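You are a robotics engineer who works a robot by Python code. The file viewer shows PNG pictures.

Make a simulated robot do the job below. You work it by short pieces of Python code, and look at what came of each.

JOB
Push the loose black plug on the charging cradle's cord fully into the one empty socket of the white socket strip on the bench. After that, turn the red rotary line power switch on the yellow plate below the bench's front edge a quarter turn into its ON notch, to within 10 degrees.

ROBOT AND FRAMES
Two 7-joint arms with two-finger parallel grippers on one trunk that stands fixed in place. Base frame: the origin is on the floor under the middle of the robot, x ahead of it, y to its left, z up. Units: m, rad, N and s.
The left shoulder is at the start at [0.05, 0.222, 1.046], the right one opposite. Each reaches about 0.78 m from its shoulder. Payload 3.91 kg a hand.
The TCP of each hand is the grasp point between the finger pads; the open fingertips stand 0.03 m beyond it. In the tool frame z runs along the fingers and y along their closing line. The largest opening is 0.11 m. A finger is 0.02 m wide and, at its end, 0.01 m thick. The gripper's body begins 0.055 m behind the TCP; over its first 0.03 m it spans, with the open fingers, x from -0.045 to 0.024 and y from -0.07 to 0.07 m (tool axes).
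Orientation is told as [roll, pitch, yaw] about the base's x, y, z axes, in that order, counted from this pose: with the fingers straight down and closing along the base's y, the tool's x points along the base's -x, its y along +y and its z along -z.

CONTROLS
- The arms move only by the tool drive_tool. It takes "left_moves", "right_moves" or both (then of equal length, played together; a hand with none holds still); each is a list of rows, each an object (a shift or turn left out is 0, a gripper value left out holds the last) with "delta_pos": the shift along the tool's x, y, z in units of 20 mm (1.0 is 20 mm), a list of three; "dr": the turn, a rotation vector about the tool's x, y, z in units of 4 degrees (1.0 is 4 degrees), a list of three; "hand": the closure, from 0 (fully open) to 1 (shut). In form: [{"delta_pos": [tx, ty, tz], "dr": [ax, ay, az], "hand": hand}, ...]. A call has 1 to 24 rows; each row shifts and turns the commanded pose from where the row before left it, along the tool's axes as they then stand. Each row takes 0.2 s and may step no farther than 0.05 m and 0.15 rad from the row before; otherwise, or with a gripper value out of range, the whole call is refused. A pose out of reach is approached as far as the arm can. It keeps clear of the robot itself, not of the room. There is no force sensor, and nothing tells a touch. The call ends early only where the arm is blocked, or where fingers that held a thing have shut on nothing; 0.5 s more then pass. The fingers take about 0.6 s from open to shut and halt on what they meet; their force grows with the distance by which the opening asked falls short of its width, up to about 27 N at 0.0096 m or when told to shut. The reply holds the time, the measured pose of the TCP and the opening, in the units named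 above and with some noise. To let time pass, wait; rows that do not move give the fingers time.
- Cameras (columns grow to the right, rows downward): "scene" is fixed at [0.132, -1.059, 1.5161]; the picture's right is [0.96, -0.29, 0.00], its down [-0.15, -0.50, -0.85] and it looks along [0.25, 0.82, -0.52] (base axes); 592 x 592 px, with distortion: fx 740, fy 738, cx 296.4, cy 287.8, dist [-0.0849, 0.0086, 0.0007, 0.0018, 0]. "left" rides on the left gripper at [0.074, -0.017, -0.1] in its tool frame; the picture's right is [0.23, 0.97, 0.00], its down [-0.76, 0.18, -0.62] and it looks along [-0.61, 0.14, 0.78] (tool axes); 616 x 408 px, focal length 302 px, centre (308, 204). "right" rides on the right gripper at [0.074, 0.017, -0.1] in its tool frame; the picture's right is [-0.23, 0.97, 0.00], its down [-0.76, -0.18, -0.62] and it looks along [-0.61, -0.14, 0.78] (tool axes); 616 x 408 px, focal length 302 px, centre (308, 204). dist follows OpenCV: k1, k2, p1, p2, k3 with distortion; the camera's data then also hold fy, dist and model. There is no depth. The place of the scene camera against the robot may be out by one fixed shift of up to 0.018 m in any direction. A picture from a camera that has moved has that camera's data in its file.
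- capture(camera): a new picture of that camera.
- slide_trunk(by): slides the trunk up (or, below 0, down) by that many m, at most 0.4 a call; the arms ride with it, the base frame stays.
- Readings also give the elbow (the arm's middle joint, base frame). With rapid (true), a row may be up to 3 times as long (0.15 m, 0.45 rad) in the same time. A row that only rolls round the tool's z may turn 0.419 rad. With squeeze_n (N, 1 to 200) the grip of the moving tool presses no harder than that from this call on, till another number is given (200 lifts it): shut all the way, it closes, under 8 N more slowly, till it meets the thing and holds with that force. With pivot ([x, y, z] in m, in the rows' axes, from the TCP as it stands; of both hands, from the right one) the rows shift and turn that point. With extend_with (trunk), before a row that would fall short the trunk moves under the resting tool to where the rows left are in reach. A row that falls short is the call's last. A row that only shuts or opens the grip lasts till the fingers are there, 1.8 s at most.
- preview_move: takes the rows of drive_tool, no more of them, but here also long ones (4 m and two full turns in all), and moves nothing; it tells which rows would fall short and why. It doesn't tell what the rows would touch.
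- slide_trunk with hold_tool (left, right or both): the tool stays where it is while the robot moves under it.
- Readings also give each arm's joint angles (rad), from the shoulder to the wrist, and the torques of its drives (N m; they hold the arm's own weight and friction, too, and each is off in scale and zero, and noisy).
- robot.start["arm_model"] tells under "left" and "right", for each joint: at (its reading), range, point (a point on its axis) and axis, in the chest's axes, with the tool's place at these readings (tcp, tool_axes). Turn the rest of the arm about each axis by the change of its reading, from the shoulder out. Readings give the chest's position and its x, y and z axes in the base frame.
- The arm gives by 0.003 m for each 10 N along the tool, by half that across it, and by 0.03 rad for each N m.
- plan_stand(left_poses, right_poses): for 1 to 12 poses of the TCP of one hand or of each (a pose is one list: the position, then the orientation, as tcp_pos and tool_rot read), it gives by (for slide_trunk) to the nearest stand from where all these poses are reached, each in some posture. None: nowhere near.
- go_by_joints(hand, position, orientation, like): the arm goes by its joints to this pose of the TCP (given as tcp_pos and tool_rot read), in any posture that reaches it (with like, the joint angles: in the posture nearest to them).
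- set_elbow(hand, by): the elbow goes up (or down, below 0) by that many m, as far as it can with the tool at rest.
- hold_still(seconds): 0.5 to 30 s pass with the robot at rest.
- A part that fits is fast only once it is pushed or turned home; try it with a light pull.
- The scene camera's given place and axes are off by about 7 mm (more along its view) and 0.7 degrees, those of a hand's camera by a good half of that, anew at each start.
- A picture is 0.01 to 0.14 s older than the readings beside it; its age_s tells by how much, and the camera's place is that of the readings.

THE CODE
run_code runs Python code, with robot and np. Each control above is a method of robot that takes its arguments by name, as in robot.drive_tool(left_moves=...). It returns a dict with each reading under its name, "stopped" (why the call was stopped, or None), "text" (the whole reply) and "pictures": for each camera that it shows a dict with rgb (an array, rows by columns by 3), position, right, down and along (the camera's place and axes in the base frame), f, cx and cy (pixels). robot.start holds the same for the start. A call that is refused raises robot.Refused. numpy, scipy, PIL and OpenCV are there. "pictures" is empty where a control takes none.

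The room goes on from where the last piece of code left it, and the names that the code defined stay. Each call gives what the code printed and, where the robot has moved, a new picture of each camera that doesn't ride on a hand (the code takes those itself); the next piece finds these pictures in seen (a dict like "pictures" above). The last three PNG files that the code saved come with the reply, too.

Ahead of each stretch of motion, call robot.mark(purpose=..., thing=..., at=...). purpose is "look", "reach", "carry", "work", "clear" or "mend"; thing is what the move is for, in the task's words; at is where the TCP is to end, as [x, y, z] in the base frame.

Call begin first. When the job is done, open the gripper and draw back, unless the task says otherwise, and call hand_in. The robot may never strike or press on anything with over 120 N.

Request:
begin()

```text
The code runs in /workdir/runs/start0.
time_s: 0.0
left_tcp_pos: [0.4542, 0.1067, 1.1149]
left_tool_rot: [0.001, 0.0, 0.002]
left_gripper_width: 0.1096
left_joint angles: [2.152, 0.393, -1.587, 1.281, -1.098, 1.911, -2.173]
left_joint torques: [12.53, 0.56, 4.9, -2.91, 0.03, 0.08, -0.06]
left_elbow: [0.2852, 0.3162, 1.202]
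right_tcp_pos: [0.3709, -0.2386, 1.101]
right_tool_rot: [0.0, -0.001, 0.0]
right_gripper_width: 0.1098
right_joint angles: [2.168, 0.902, -1.497, 1.761, -1.066, 2.011, -2.154]
right_joint torques: [11.47, -1.56, 2.95, -1.51, 0.17, 0.08, 0.03]
right_elbow: [0.2121, -0.4483, 1.1595]
trunk travel left (down, up): [-0.288, 0.194]
chest position: [-0.0014, -0.0, 1.0454]
chest axes: [[1.0, -0.0002, 0.0], [0.0002, 1.0, 0.0], [0.0, 0.0, 1.0]]
at 0 s; pictures: scene
```

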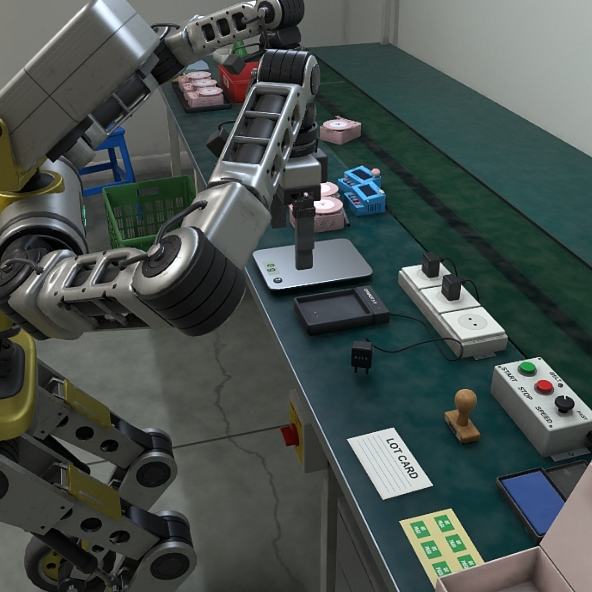

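```python
from PIL import Image
import cv2, json
print(robot.start.keys())
print(robot.start['text'])
print(robot.start['arm_model'])
pics={}
for c in ['scene','left','right']:
    r=robot.capture(camera=c)
    p=r['pictures'][c]; pics[c]=p
    print({k:v for k,v in p.items() if k!='rgb'})
Image.fromarray(pics['scene']['rgb']).resize((1480,1480),Image.LANCZOS).save('s.png')
Image.fromarray(pics['left']['rgb']).resize((1232,816),Image.LANCZOS).save('l.png')
Image.fromarray(pics['right']['rgb']).resize((1232,816),Image.LANCZOS).save('r.png')
```

```text
dict_keys(['stopped', 'text', 'time_s', 'left_tcp_pos', 'left_tool_rot', 'left_gripper_width', 'left_joint angles', 'left_joint torques', 'left_elbow', 'right_tcp_pos', 'right_tool_rot', 'right_gripper_width', 'right_joint angles', 'right_joint torques', 'right_elbow', 'trunk travel left (down, up)', 'chest position', 'chest axes', 'pictures', 'arm_model'])
time_s: 0.0
left_tcp_pos: [0.4542, 0.1067, 1.1149]
left_tool_rot: [0.001, 0.0, 0.002]
left_gripper_width: 0.1096
left_joint angles: [2.152, 0.393, -1.587, 1.281, -1.098, 1.911, -2.173]
left_joint torques: [12.53, 0.56, 4.9, -2.91, 0.03, 0.08, -0.06]
left_elbow: [0.2852, 0.3162, 1.202]
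right_tcp_pos: [0.3709, -0.2386, 1.101]
right_tool_rot: [0.0, -0.001, 0.0]
right_gripper_width: 0.1098
right_joint angles: [2.168, 0.902, -1.497, 1.761, -1.066, 2.011, -2.154]
right_joint torques: [11.47, -1.56, 2.95, -1.51, 0.17, 0.08, 0.03]
right_elbow: [0.2121, -0.4483, 1.1595]
trunk travel left (down, up): [-0.288, 0.194]
chest position: [-0.0014, -0.0, 1.0454]
chest axes: [[1.0, -0.0002, 0.0], [0.0002, 1.0, 0.0], [0.0, 0.0, 1.0]]
{'left': {'at': [2.15234, 0.39218, -1.58633, 1.28055, -1.09764, 1.91061, -2.17346], 'range': [[-1.15192, 2.96706], [-0.40143, 2.56563], [-2.56563, 2.56563], [0.03491, 2.51327], [-2.86234, 2.86234], [-2.00713, 2.00713], [-3.00197, 3.00197]], 'point': [[0.05, 0.1578, 0.0], [0.05, 0.2222, 0.0], [0.1189, 0.2564, 0.0453], [0.2863, 0.3175, 0.155], [0.3486, 0.2586, 0.1944], [0.4534, 0.1066, 0.2598], [0.4534, 0.1066, 0.2048]], 'axis': [[0.0, -1.0, 0.0], [-0.5494, 0.0, 0.8356], [-0.7722, -0.3822, -0.5077], [0.5444, 0.0143, -0.8387], [-0.5351, 0.776, -0.334], [0.8232, 0.5678, 0.0005], [-0.0008, 0.0003, 1.0]], 'slides': [False, False, False, False, False, False, False], 'tcp': [0.4535, 0.1066, 0.0698], 'tool_axes': [[-1.0, -0.0012, -0.0008], [-0.0012, 1.0, -0.0003], [0.0008, -0.0003, -1.0]]}, 'right': {'at': [2.16735, 0.90181, -1.49749, 1.76016, -1.06692, 2.00992, -2.15443], 'range': [[-1.15192, 2.96706], [-0.40143, 2.56563], [-2.56563, 2.56563], [0.03491, 2.51327], [-2.86234, 2.86234], [-2.00713, 2.00713], [-3.00197, 3.00197]], 'point': [[0.05, -0.1578, 0.0], [0.05, -0.2222, 0.0], [0.0958, -0.2923, 0.0311], [0.2148, -0.4433, 0.1137], [0.2731, -0.3868, 0.1616], [0.3708, -0.2389, 0.245], [0.3708, -0.2389, 0.19]], 'axis': [[0.0, -1.0, 0.0], [0.5617, 0.0, -0.8273], [0.5131, -0.7844, 0.3484], [-0.6078, -0.0454, 0.7928], [0.4986, 0.7552, 0.4255], [-0.8347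, 0.5507, 0.0007], [-0.0004, 0.0007, -1.0]], 'slides': [False, False, False, False, False, False, False], 'tcp': [0.3707, -0.2388, 0.055], 'tool_axes': [[-1.0, -0.0004, 0.0004], [-0.0004, 1.0, 0.0007], [-0.0004, 0.0007, -1.0]]}}
{'position': array([ 0.132 , -1.059 ,  1.5161]), 'right': array([ 0.9574, -0.2887,  0.    ]), 'down': array([-0.1499, -0.4971, -0.8547]), 'along': array([ 0.2467,  0.8183, -0.5192]), 'f': 740.0, 'cx': 296.4, 'cy': 287.8, 'fy': 738.0, 'dist': array([-0.0849,  0.0086,  0.0007,  0.0018,  0.    ]), 'model': 'radial', 'age_s': 0.057}
{'position': array([0.3801, 0.0893, 1.2172]), 'right': array([-0.2287,  0.9735, -0.0018]), 'down': array([0.7609, 0.18  , 0.6234]), 'along': array([ 0.6072,  0.1412, -0.7819]), 'f': 301.5, 'cx': 308.0, 'cy': 204.0, 'age_s': 0.034}
{'position': array([ 0.2964, -0.2217,  1.2021]), 'right': array([2.272e-01, 9.738e-01, 1.000e-04]), 'down': array([ 0.7619, -0.1779,  0.6228]), 'along': array([ 0.6065, -0.1414, -0.7824]), 'f': 301.5, 'cx': 308.0, 'cy': 204.0, 'age_s': 0.054}
at 0 s; pictures: s.png, l.png, r.png
```

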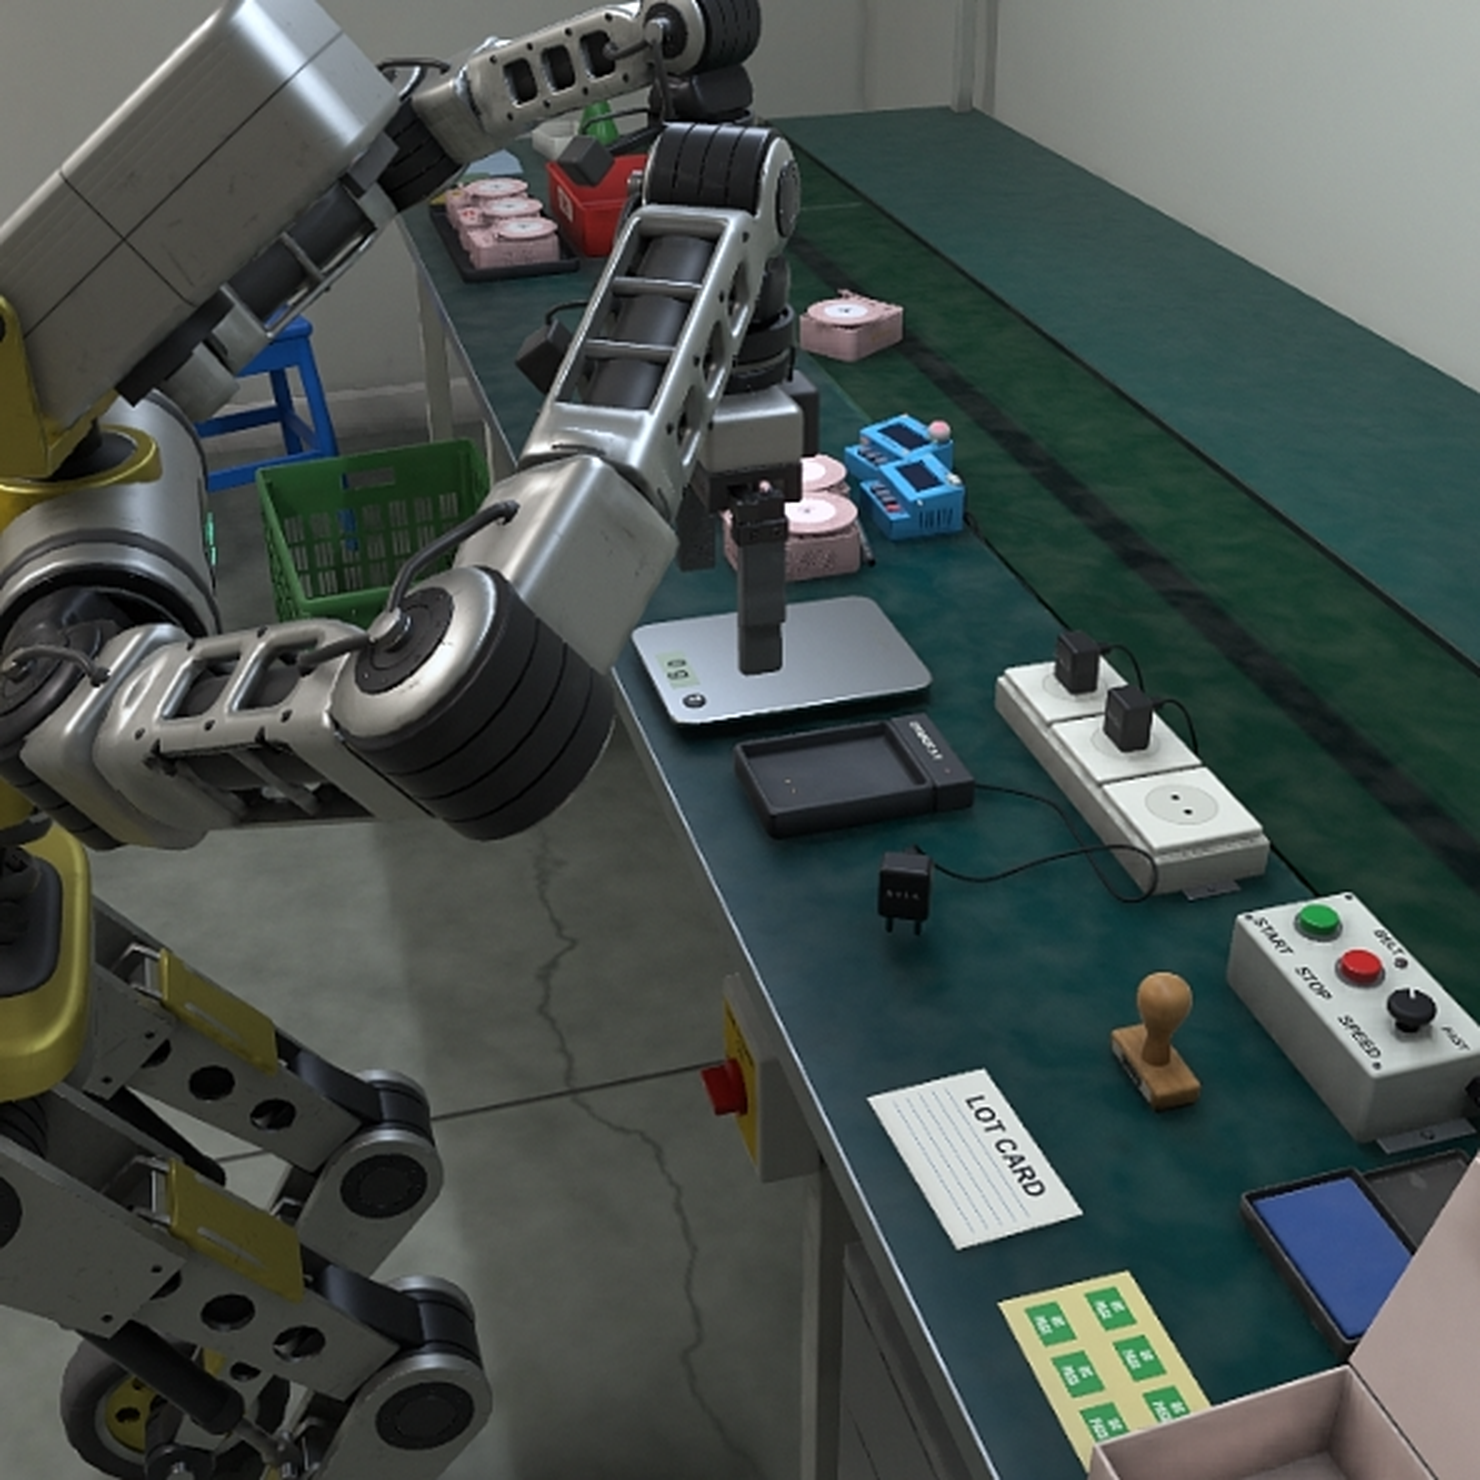

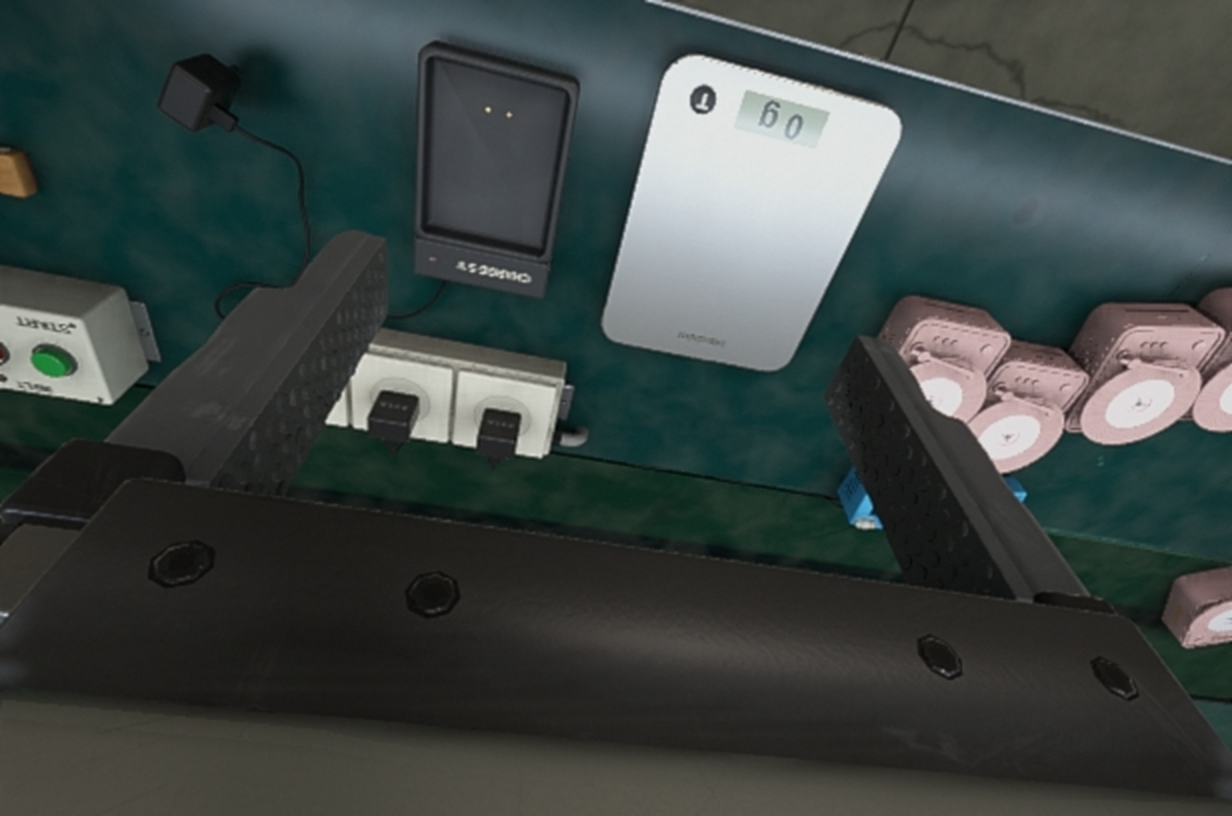

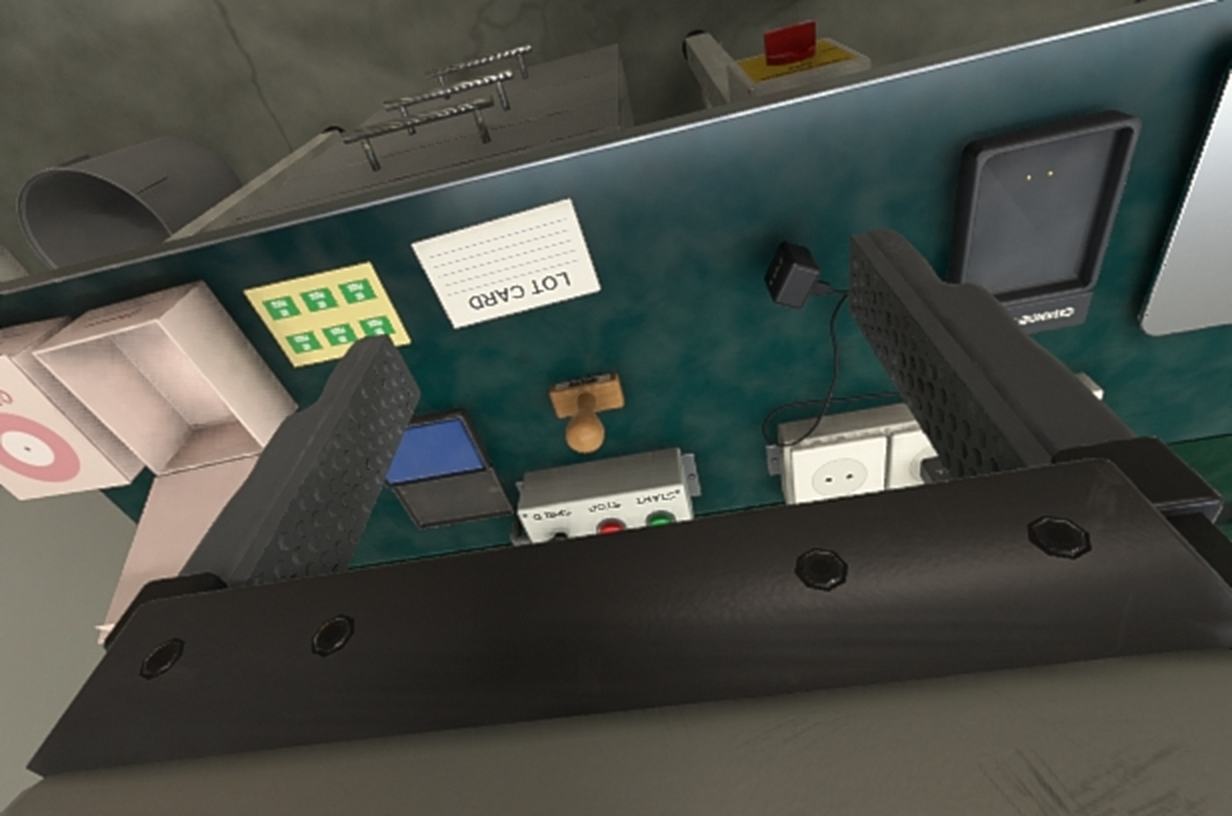

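```python
def crop(p,x0,y0,x1,y1,s,name,gamma=1.0,grid=None):
    a=p['rgb'] if isinstance(p,dict) else p
    a=a[y0:y1,x0:x1].astype(np.float32)
    a=(255*(a/255)**gamma).clip(0,255)
    a=cv2.resize(a,None,fx=s,fy=s,interpolation=cv2.INTER_CUBIC).clip(0,255).astype(np.uint8)
    a=np.ascontiguousarray(a)
    if grid:
        for x in range((x0//grid+1)*grid,x1,grid):
            X=int((x-x0+0.5)*s); cv2.line(a,(X,0),(X,8),(255,255,0),1); cv2.putText(a,str(x),(X-12,20),0,0.4,(255,255,0),1)
        for y in range((y0//grid+1)*grid,y1,grid):
            Y=int((y-y0+0.5)*s); cv2.line(a,(0,Y),(8,Y),(255,255,0),1); cv2.putText(a,str(y),(10,Y+4),0,0.4,(255,255,0),1)
    if name: Image.fromarray(a).save(name)
    return a
def avg(c,n=8):
    ps=[robot.capture(camera=c)['pictures'][c] for i in range(n)]
    p=dict(ps[-1]); p['rgb']=np.mean([q['rgb'].astype(np.float32) for q in ps],0)
    for k in ['position','right','down','along']: p[k]=np.mean([q[k] for q in ps],0)
    return p
S0=avg('scene');L0=avg('left');R0=avg('right')
crop(S0,335,325,395,390,16,'a.png',0.6,10)
crop(R0,370,110,430,165,16,'b.png',0.6,10)
crop(L0,70,15,135,75,16,'c.png',0.6,10)
```

```text
at 0 s; pictures: a.png, b.png, c.png
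```

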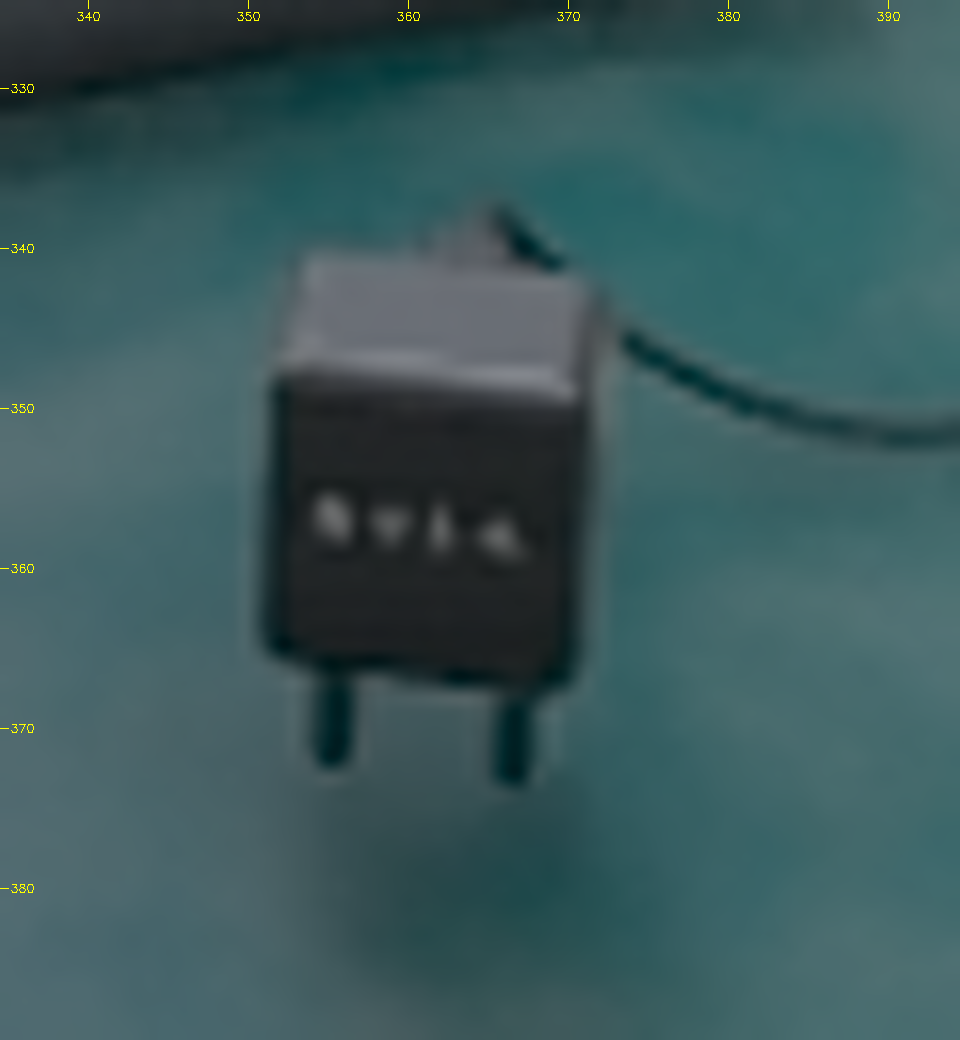

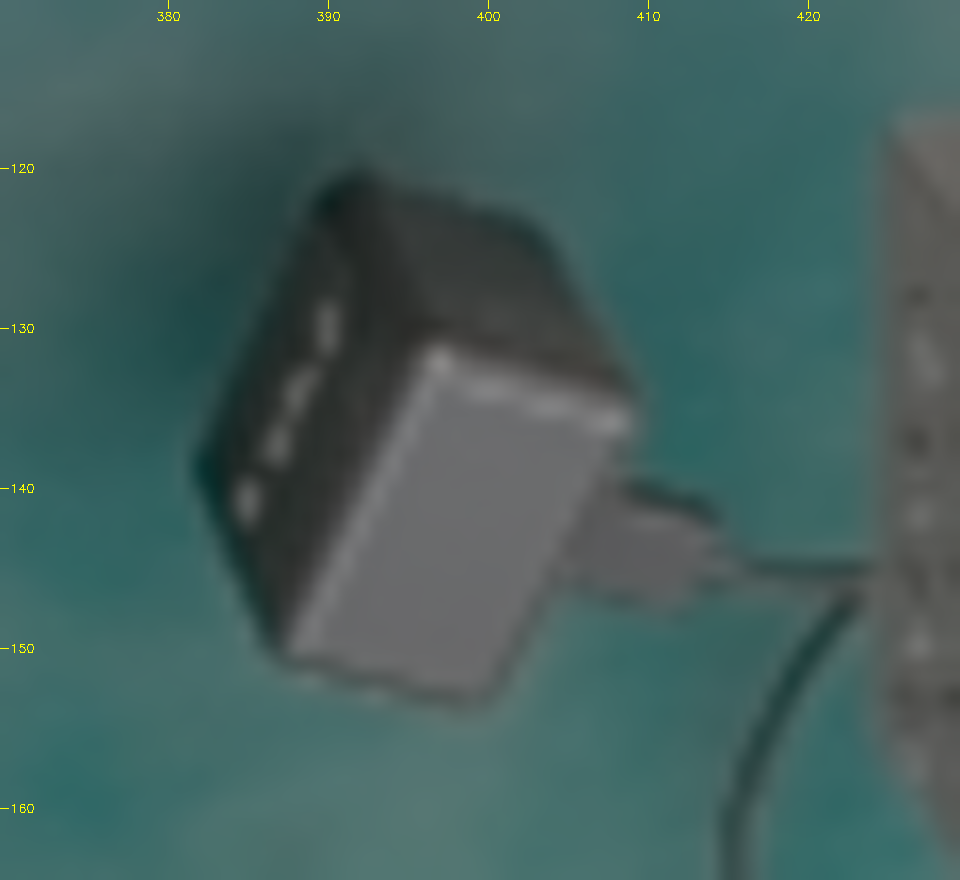

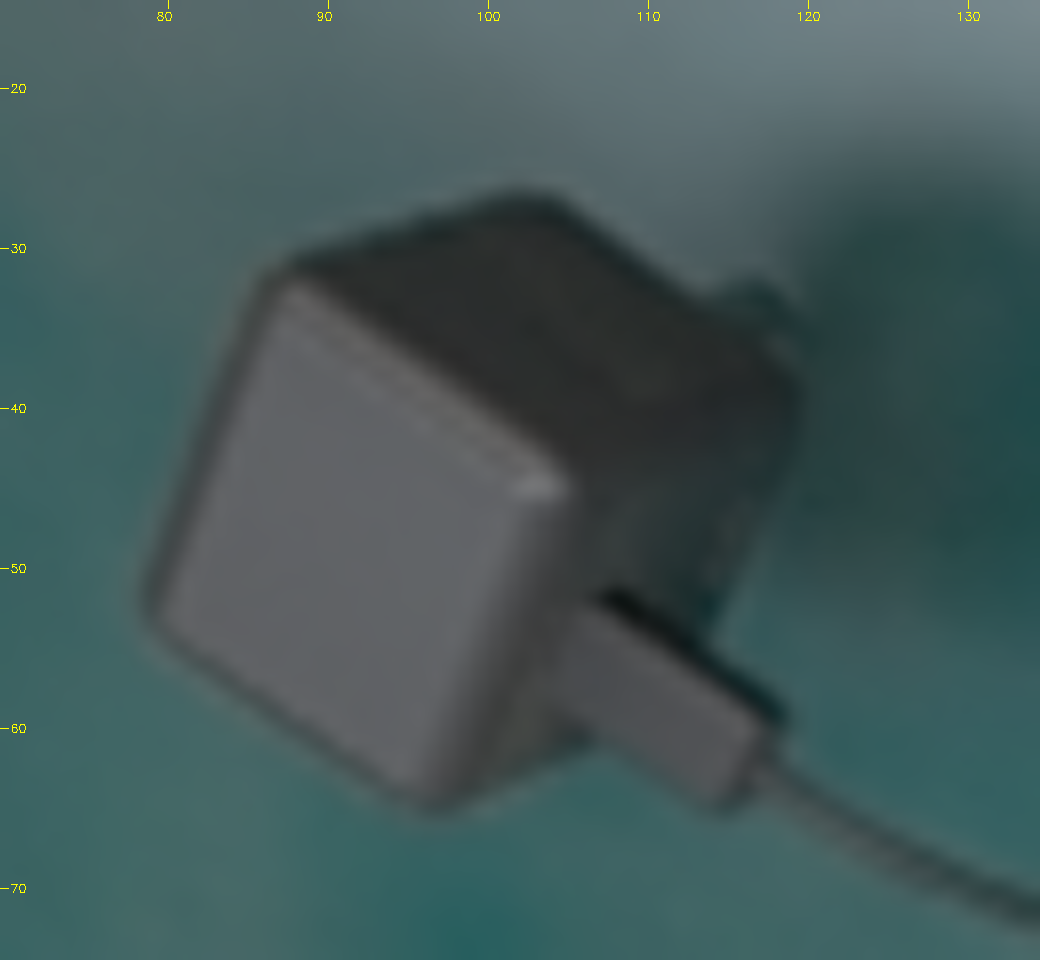

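```python
crop(S0,390,240,520,370,9,'a.png',0.9,10)
crop(R0,375,190,485,260,11,'b.png',1.2,10)
a=crop(S0,270,380,335,480,10,None,0.6,10)
b=crop(R0,355,0,450,55,10,None,0.6,10)
o=np.zeros((1000,1600,3),np.uint8);o[:,:650]=a;o[:550,650:]=b
Image.fromarray(o).save('c.png')
```

```text
at 0 s; pictures: a.png, b.png, c.png
```

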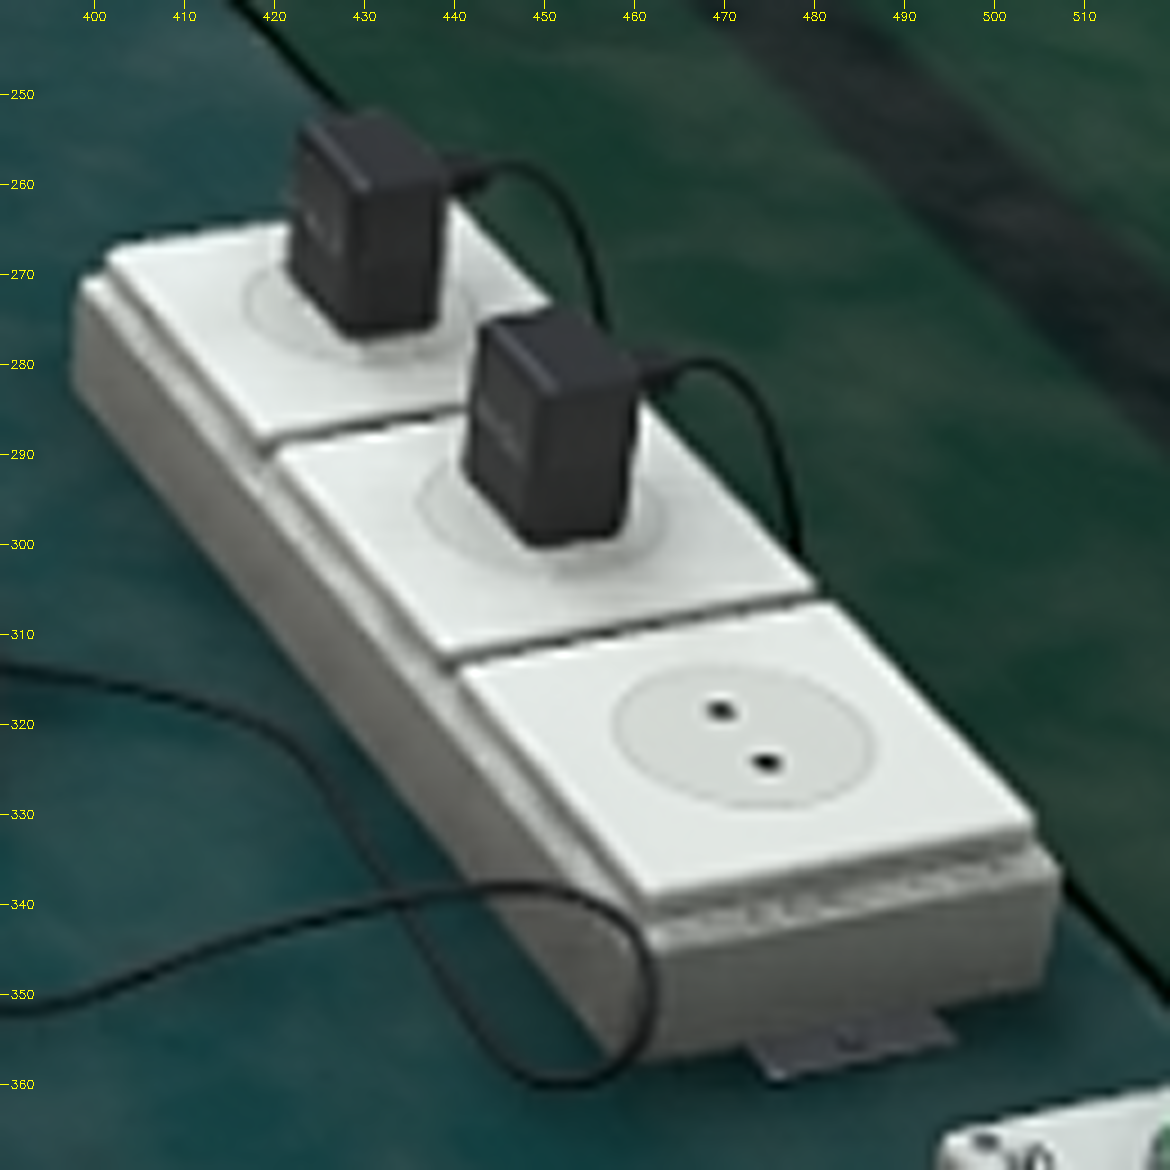

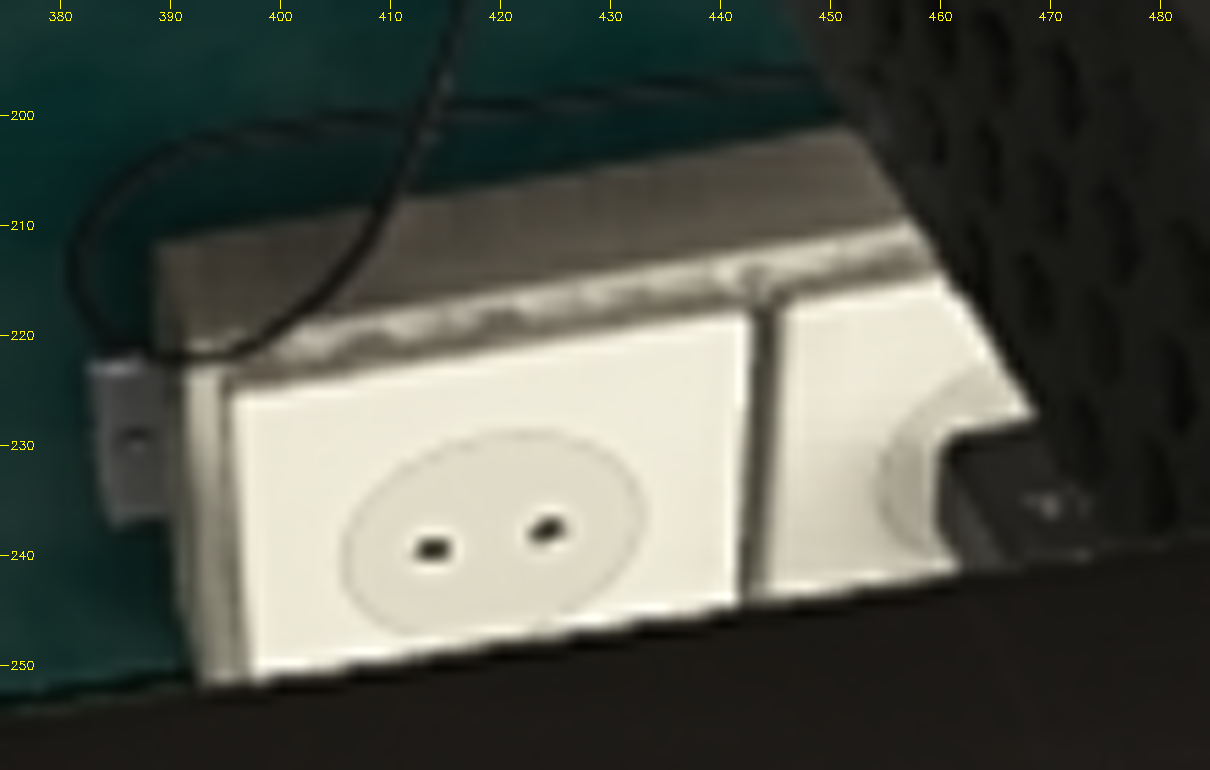

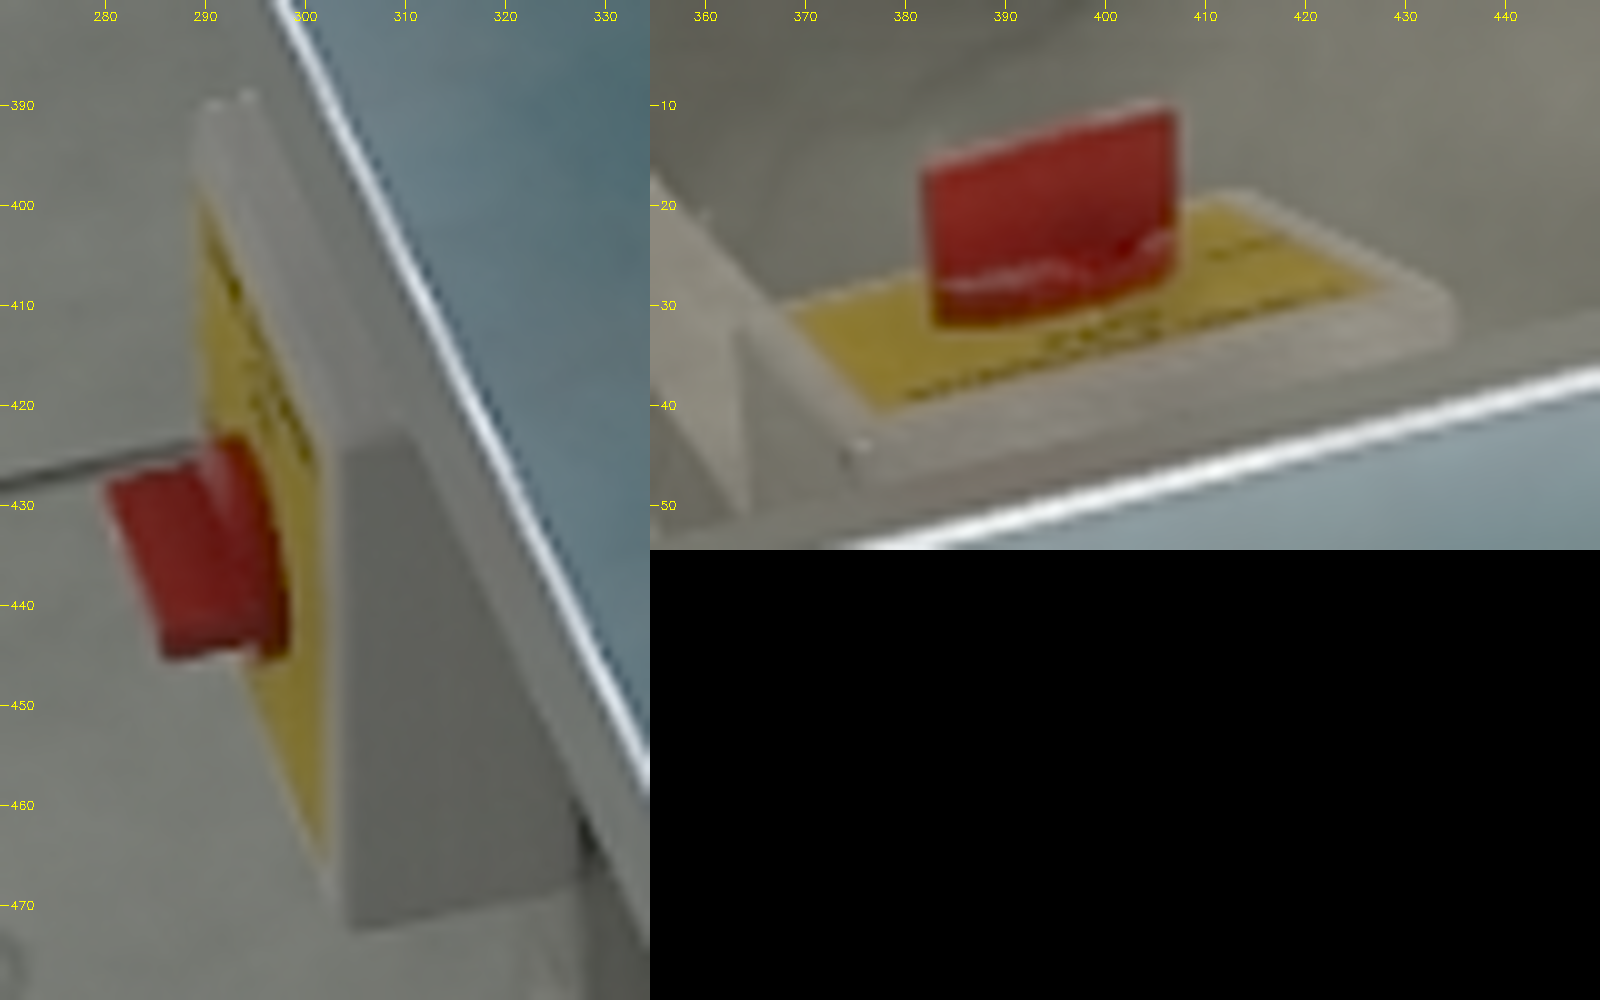

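```python
from scipy.spatial.transform import Rotation as Rot
from scipy.optimize import least_squares
def camR(p):
    M=np.stack([p['right'],p['down'],p['along']],1); U,_,Vt=np.linalg.svd(M); return U@Vt
def ray(p,uv):
    u,v=uv[0]+0.5,uv[1]+0.5
    if 'dist' in p:
        K=np.array([[p['f'],0,p['cx']],[0,p['fy'],p['cy']],[0,0,1]])
        x,y=cv2.undistortPoints(np.array([[[u,v]]],float),K,np.array(p['dist'],float))[0,0]
    else: x,y=(u-p['cx'])/p['f'],(v-p['cy'])/p['f']
    d=camR(p)@np.array([x,y,1.]); return np.array(p['position'],float),d/np.linalg.norm(d)
def proj(p,X):
    X=np.atleast_2d(X); c=(X-p['position'])@camR(p); x=c[:,0]/c[:,2]; y=c[:,1]/c[:,2]
    if 'dist' in p:
        k1,k2,p1,p2,k3=p['dist']; r2=x*x+y*y; f=1+k1*r2+k2*r2*r2+k3*r2**3
        x,y=x*f+2*p1*x*y+p2*(r2+2*x*x), y*f+p1*(r2+2*y*y)+2*p2*x*y
    return np.stack([p['f']*x+p['cx']-0.5,p.get('fy',p['f'])*y+p['cy']-0.5],1)
def tri(obs):
    A=np.zeros((3,3));b=np.zeros(3)
    for p,uv in obs:
        o,d=ray(p,uv); M=np.eye(3)-np.outer(d,d); A+=M;b+=M@o
    X=np.linalg.solve(A,b)
    return X,[np.round(proj(p,X)[0]-uv,1) for p,uv in obs]
def onz(p,uv,z,ax=2):
    o,d=ray(p,uv); return o+d*(z-o[ax])/d[ax]
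np.set_printoptions(precision=4,suppress=True,linewidth=150)
for n,o in dict(fl=[(S0,(352.3,347)),(R0,(396.8,132)),(L0,(88,33))],bl=[(S0,(353.6,340.8)),(R0,(407.8,135.8)),(L0,(103,44.7))],fr=[(S0,(370.3,348.7)),(R0,(387.6,149.6)),(L0,(79.5,52.5))],br=[(S0,(371.5,342.5)),(R0,(399.3,153)),(L0,(96,64))],
  h1=[(S0,(469.6,318.4)),(R0,(424.2,237.7))],h2=[(S0,(474.6,324.2)),(R0,(413.8,239.4))],k1=[(S0,(280,428)),(R0,(407,10.5))],k2=[(S0,(285.5,443)),(R0,(381.5,16.5))]).items():
    print(n,*tri(o))
crop(S0,245,225,405,345,9,'a.png',0.7,10)
crop(R0,466,40,616,180,9,'b.png',0.7,10)
crop(L0,160,10,460,240,5,'c.png',0.7,10)
```

```text
fl [ 0.5027 -0.1471  0.8108] [array([-0.1, -2.2]), array([-3.7,  0. ]), array([3.2, 0.3])]
bl [ 0.5114 -0.132   0.8113] [array([ 0.4, -2.2]), array([-3.4, -0.3]), array([ 2.8, -0.2])]
fr [ 0.5278 -0.1613  0.8115] [array([-0.4, -1.9]), array([-3.4,  0.4]), array([3.2, 0.4])]
br [ 0.5372 -0.1448  0.8108] [array([-0., -2.]), array([-3.3,  0. ]), array([ 2.8, -0. ])]
h1 [ 0.7482 -0.0971  0.7863] [array([ 1. , -1.4]), array([-0.6, -1.5])]
h2 [ 0.7476 -0.1168  0.7868] [array([ 1.1, -1.5]), array([-0.6, -1.6])]
k1 [ 0.3982 -0.0697  0.5904] [array([-0.8,  0.1]), array([-0.1,  1. ])]
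k2 [ 0.3964 -0.1135  0.593 ] [array([-0.6,  0.1]), array([-0. ,  0.8])]
at 0 s; pictures: a.png, b.png, c.png
```

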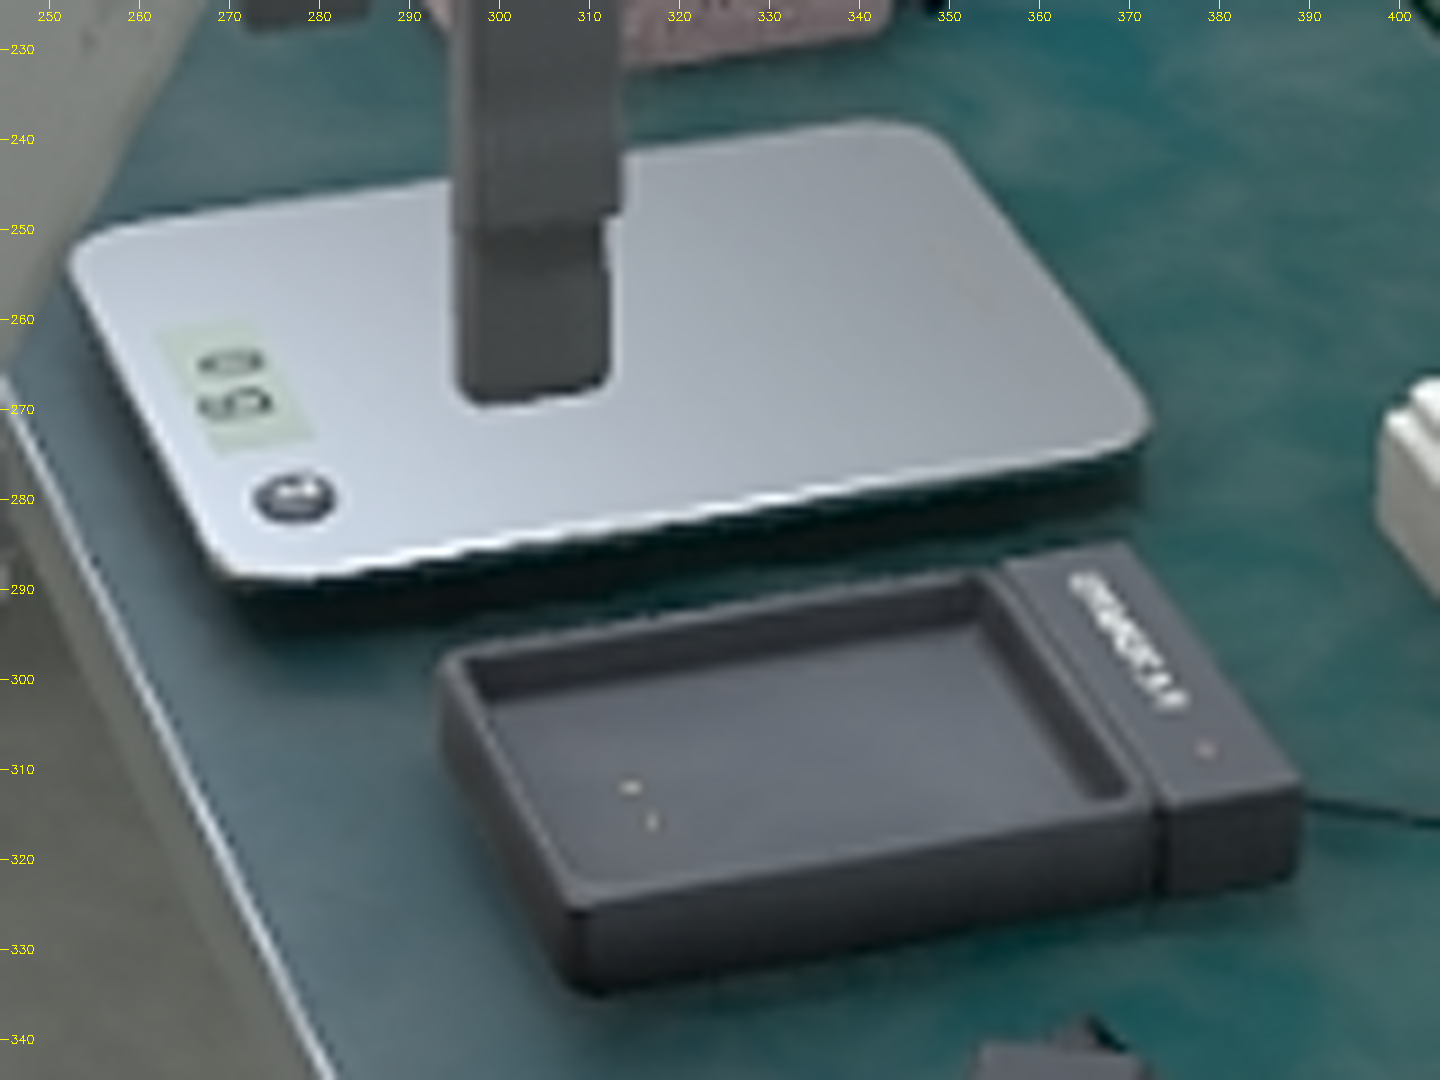

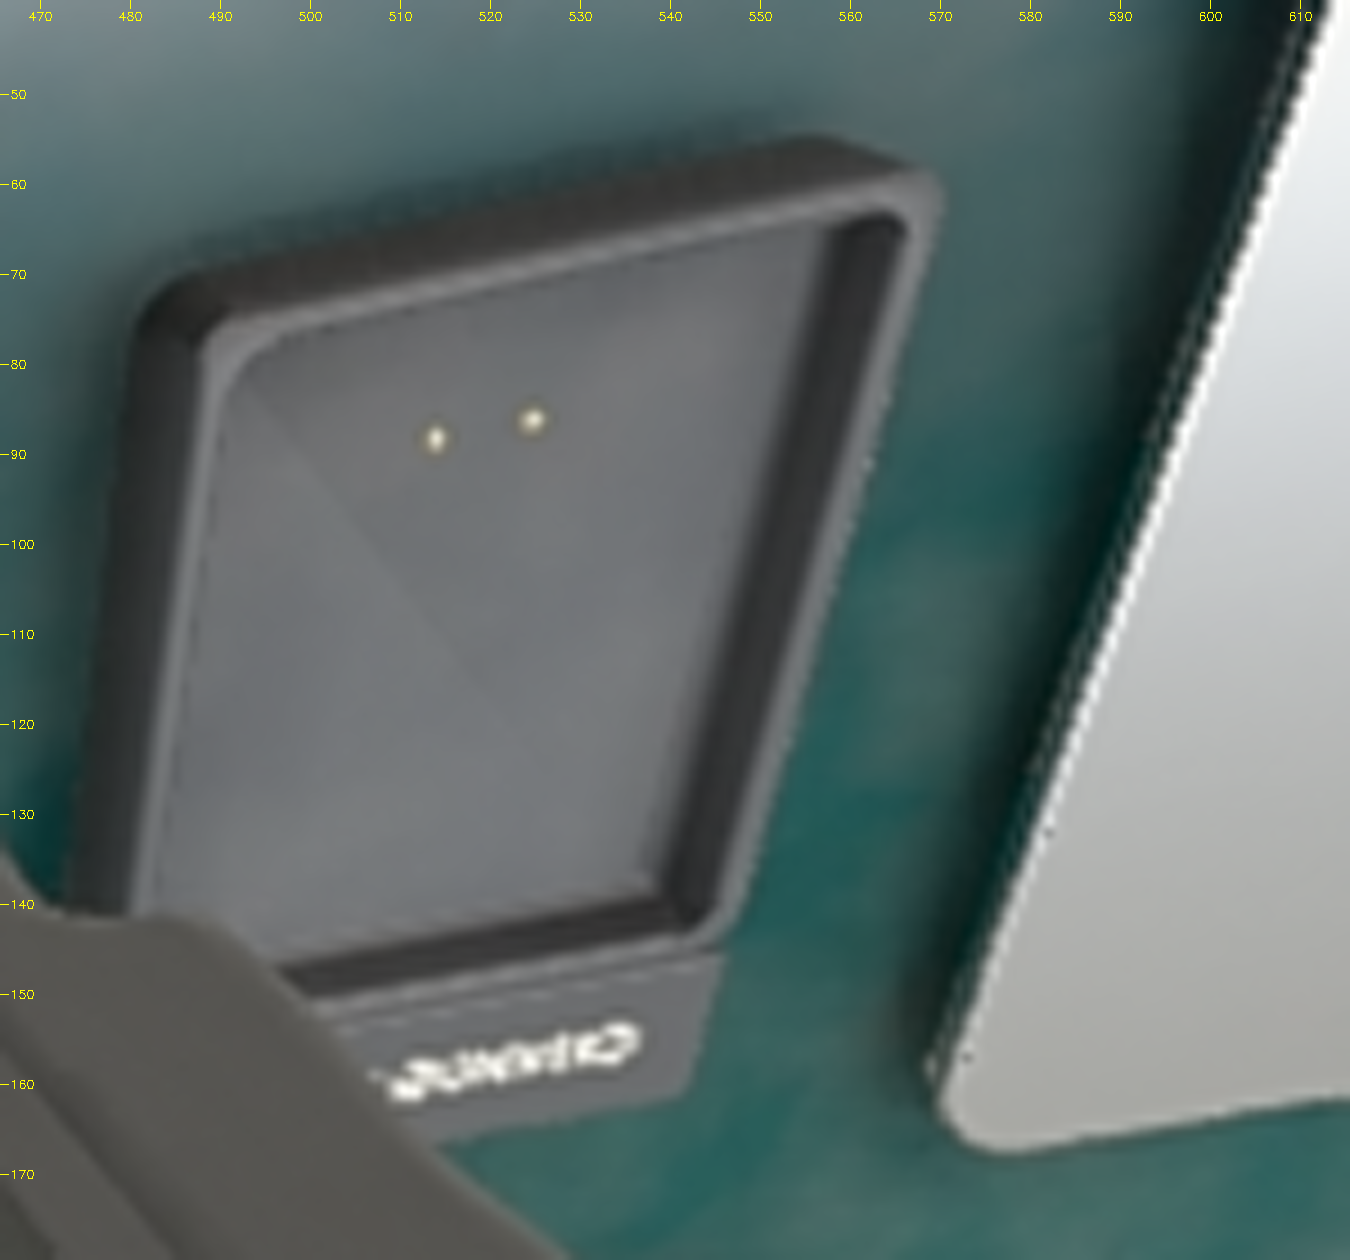

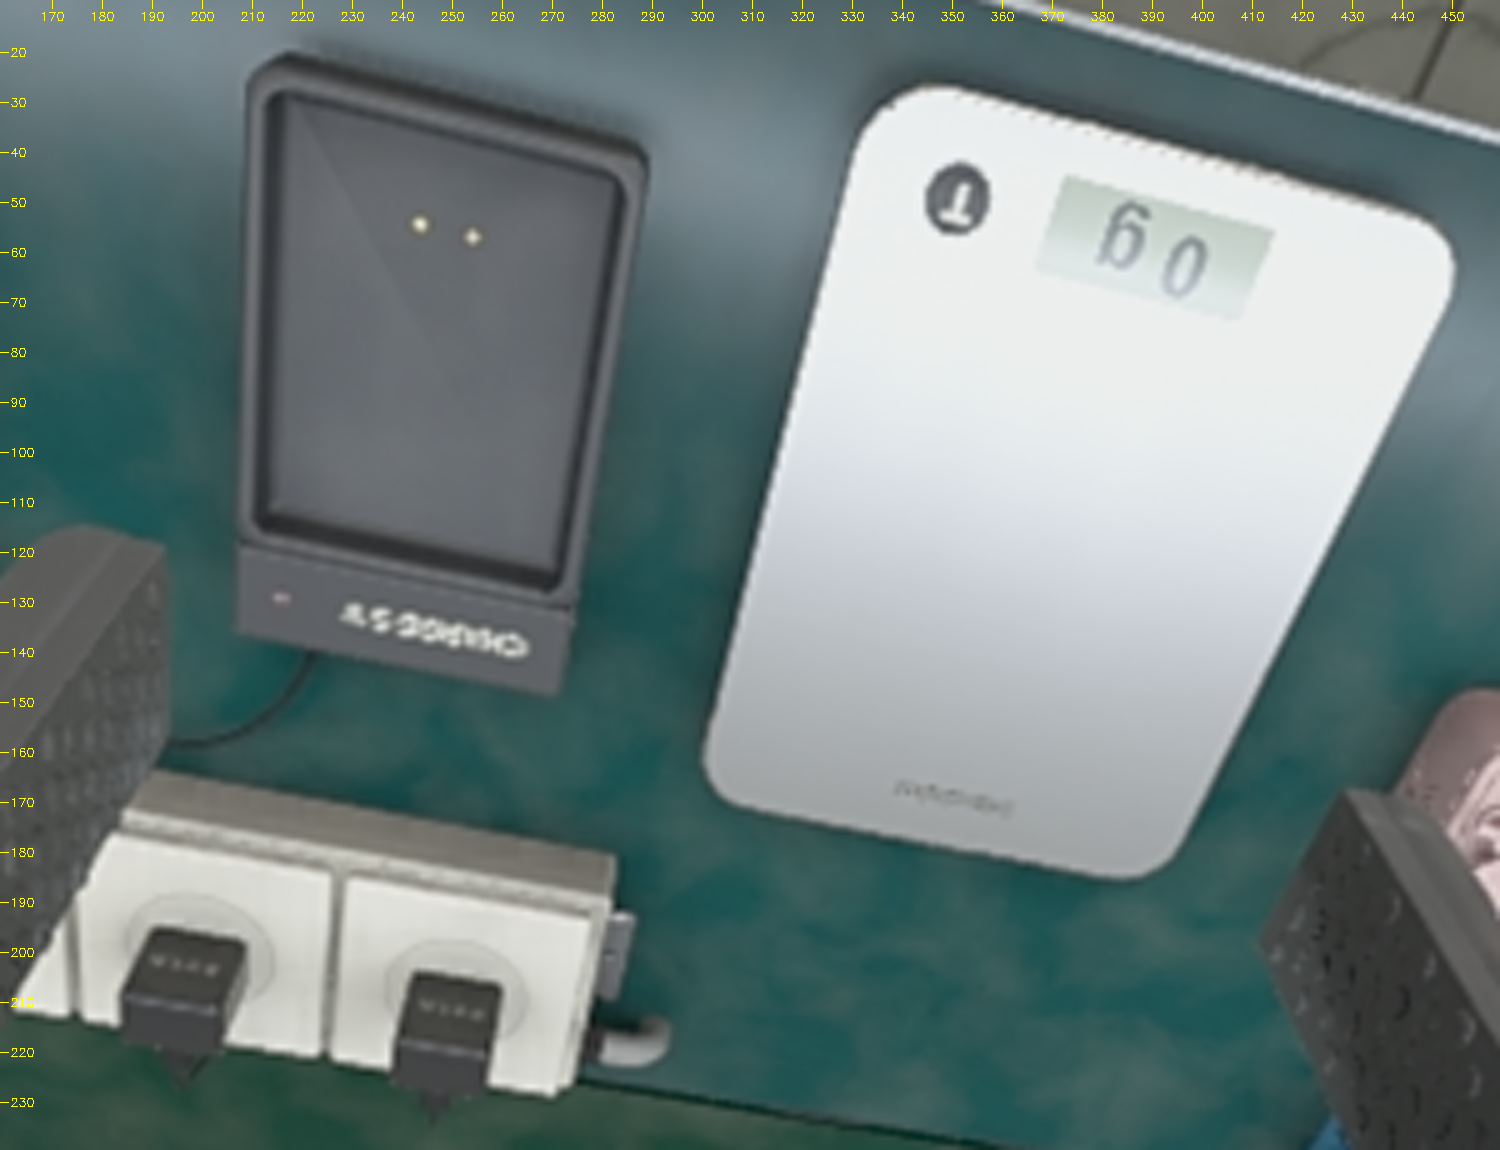

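```python
RT0=np.diag([-1.,1,-1])
def rpy2R(r): return Rot.from_euler('xyz',r).as_matrix()@RT0
def R2rpy(R): return Rot.from_matrix(R@RT0.T).as_euler('xyz')
AM=robot.start['arm_model']
def fk(h,q,chest=np.array([0,0,1.0454]),full=False):
    m=AM[h]; T=np.eye(4); pts=[]
    for i in range(7):
        a=np.array(m['axis'][i]);a/=np.linalg.norm(a);p=np.array(m['point'][i])
        pts.append(T[:3,:3]@p+T[:3,3]+chest)
        R=Rot.from_rotvec(a*(q[i]-m['at'][i])).as_matrix(); A=np.eye(4);A[:3,:3]=R;A[:3,3]=p-R@p; T=T@A
    P=T[:3,:3]@np.array(m['tcp'])+T[:3,3]+chest; R=T[:3,:3]@np.array(m['tool_axes']).T
    return (P,R,np.array(pts)) if full else (P,R)
def ik(h,P,R,q0,chest=np.array([0,0,1.0454]),w=0.002):
    rg=np.array(AM[h]['range']); q0=np.clip(q0,rg[:,0]+1e-3,rg[:,1]-1e-3)
    def f(q):
        p,r=fk(h,q,chest); return np.r_[p-P,0.2*Rot.from_matrix(r@R.T).as_rotvec(),w*(q-q0)]
    s=least_squares(f,q0,bounds=(rg[:,0],rg[:,1])); return s.x,np.linalg.norm(s.fun[:6])
d=np.radians
q0=np.array(robot.start['right_joint angles'])
for t in [0,30,40,45,50,55,60]:
    tz=np.array([np.sin(d(t)),0,-np.cos(d(t))])
    a=np.array([0.748,-0.107,0.812])-0.01*tz
    poses=[[*a,0,-d(t),0],[*(a+[0,0,0.045]),0,-d(t),0],[0.517,-0.152,0.80,0,-d(t),d(62)]]
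    r=robot.plan_stand(right_poses=[[float(x) for x in p] for p in poses])
    print(t,r['text'])
    for p in poses: print('   ',*ik('right',np.array(p[:3]),rpy2R(p[3:]),q0))
```

```text
0 by: None
    [ 1.5201 -0.097  -1.7744  0.1376 -1.4025  1.1988 -2.9041] 0.08896880279476214
    [ 1.5897 -0.0973 -1.772   0.1376 -1.3882  1.2663 -2.906 ] 0.08798802086116145
    [ 1.7588  0.51   -2.0356  1.6041 -1.5713  1.1802 -3.002 ] 0.0456789615255376
30 by: None
    [ 1.4793 -0.1216 -1.859   0.1407 -1.4746  0.8805 -2.8178] 0.019935473190525167
    [ 1.5554 -0.1223 -1.8447  0.1414 -1.4603  0.9605 -2.8327] 0.017368794366832724
    [ 1.9898  0.6306 -2.4621  1.8063 -1.5732  0.3559 -3.002 ] 0.03595909352215786
40 by: None
    [ 1.4731 -0.0767 -1.9028  0.2604 -1.5906  0.7456 -2.6562] 0.000552839763569464
    [ 1.5699 -0.0107 -1.8788  0.4025 -1.6321  0.822  -2.5911] 0.00022808409929309646
    [ 2.0043  0.6549 -2.5656  1.8218 -1.6102  0.0927 -3.002 ] 0.03208869412710691
45 by: None
    [ 1.5006  0.0419 -1.9342  0.5298 -1.8224  0.6702 -2.3639] 0.00011592814216318261
    [ 1.5846  0.083  -1.8982  0.6153 -1.8204  0.7493 -2.3658] 9.100522660657563e-05
    [ 1.9415  0.6856 -2.5656  1.6829 -2.8623 -0.2402 -1.7998] 0.012825573887698167
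50 by: None
    [ 1.4973  0.1012 -1.9331  0.6653 -2.0587  0.6265 -2.1369] 7.715618049449899e-05
    [ 1.5792  0.1399 -1.8977  0.745  -2.025   0.7028 -2.1711] 6.511095173380185e-05
    [ 1.9395  0.7062 -2.5656  1.6775 -2.8008 -0.2776 -1.8747] 0.0002036499149772571
55 by: -0.1
    [ 1.4701  0.1445 -1.8937  0.7545 -2.3173  0.6148 -1.9403] 8.367264770633955e-05
    [ 1.5544  0.1829 -1.8694  0.8365 -2.2516  0.6841 -1.9957] 6.994860885720576e-05
    [ 1.9072  0.7308 -2.5656  1.6732 -2.5174 -0.3224 -2.185 ] 0.00016090016978509287
60 by: -0.1
    [ 1.4301  0.1761 -1.8448  0.8143 -2.5664  0.6198 -1.7719] 0.00010052354430378398
    [ 1.5163  0.2159 -1.8288  0.9019 -2.4784  0.683  -1.8418] 8.375566686868515e-05
    [ 1.857   0.7638 -2.5387  1.6624 -2.3654 -0.3798 -2.3742] 0.00013103214867759964
at 0 s; pictures: scene
```

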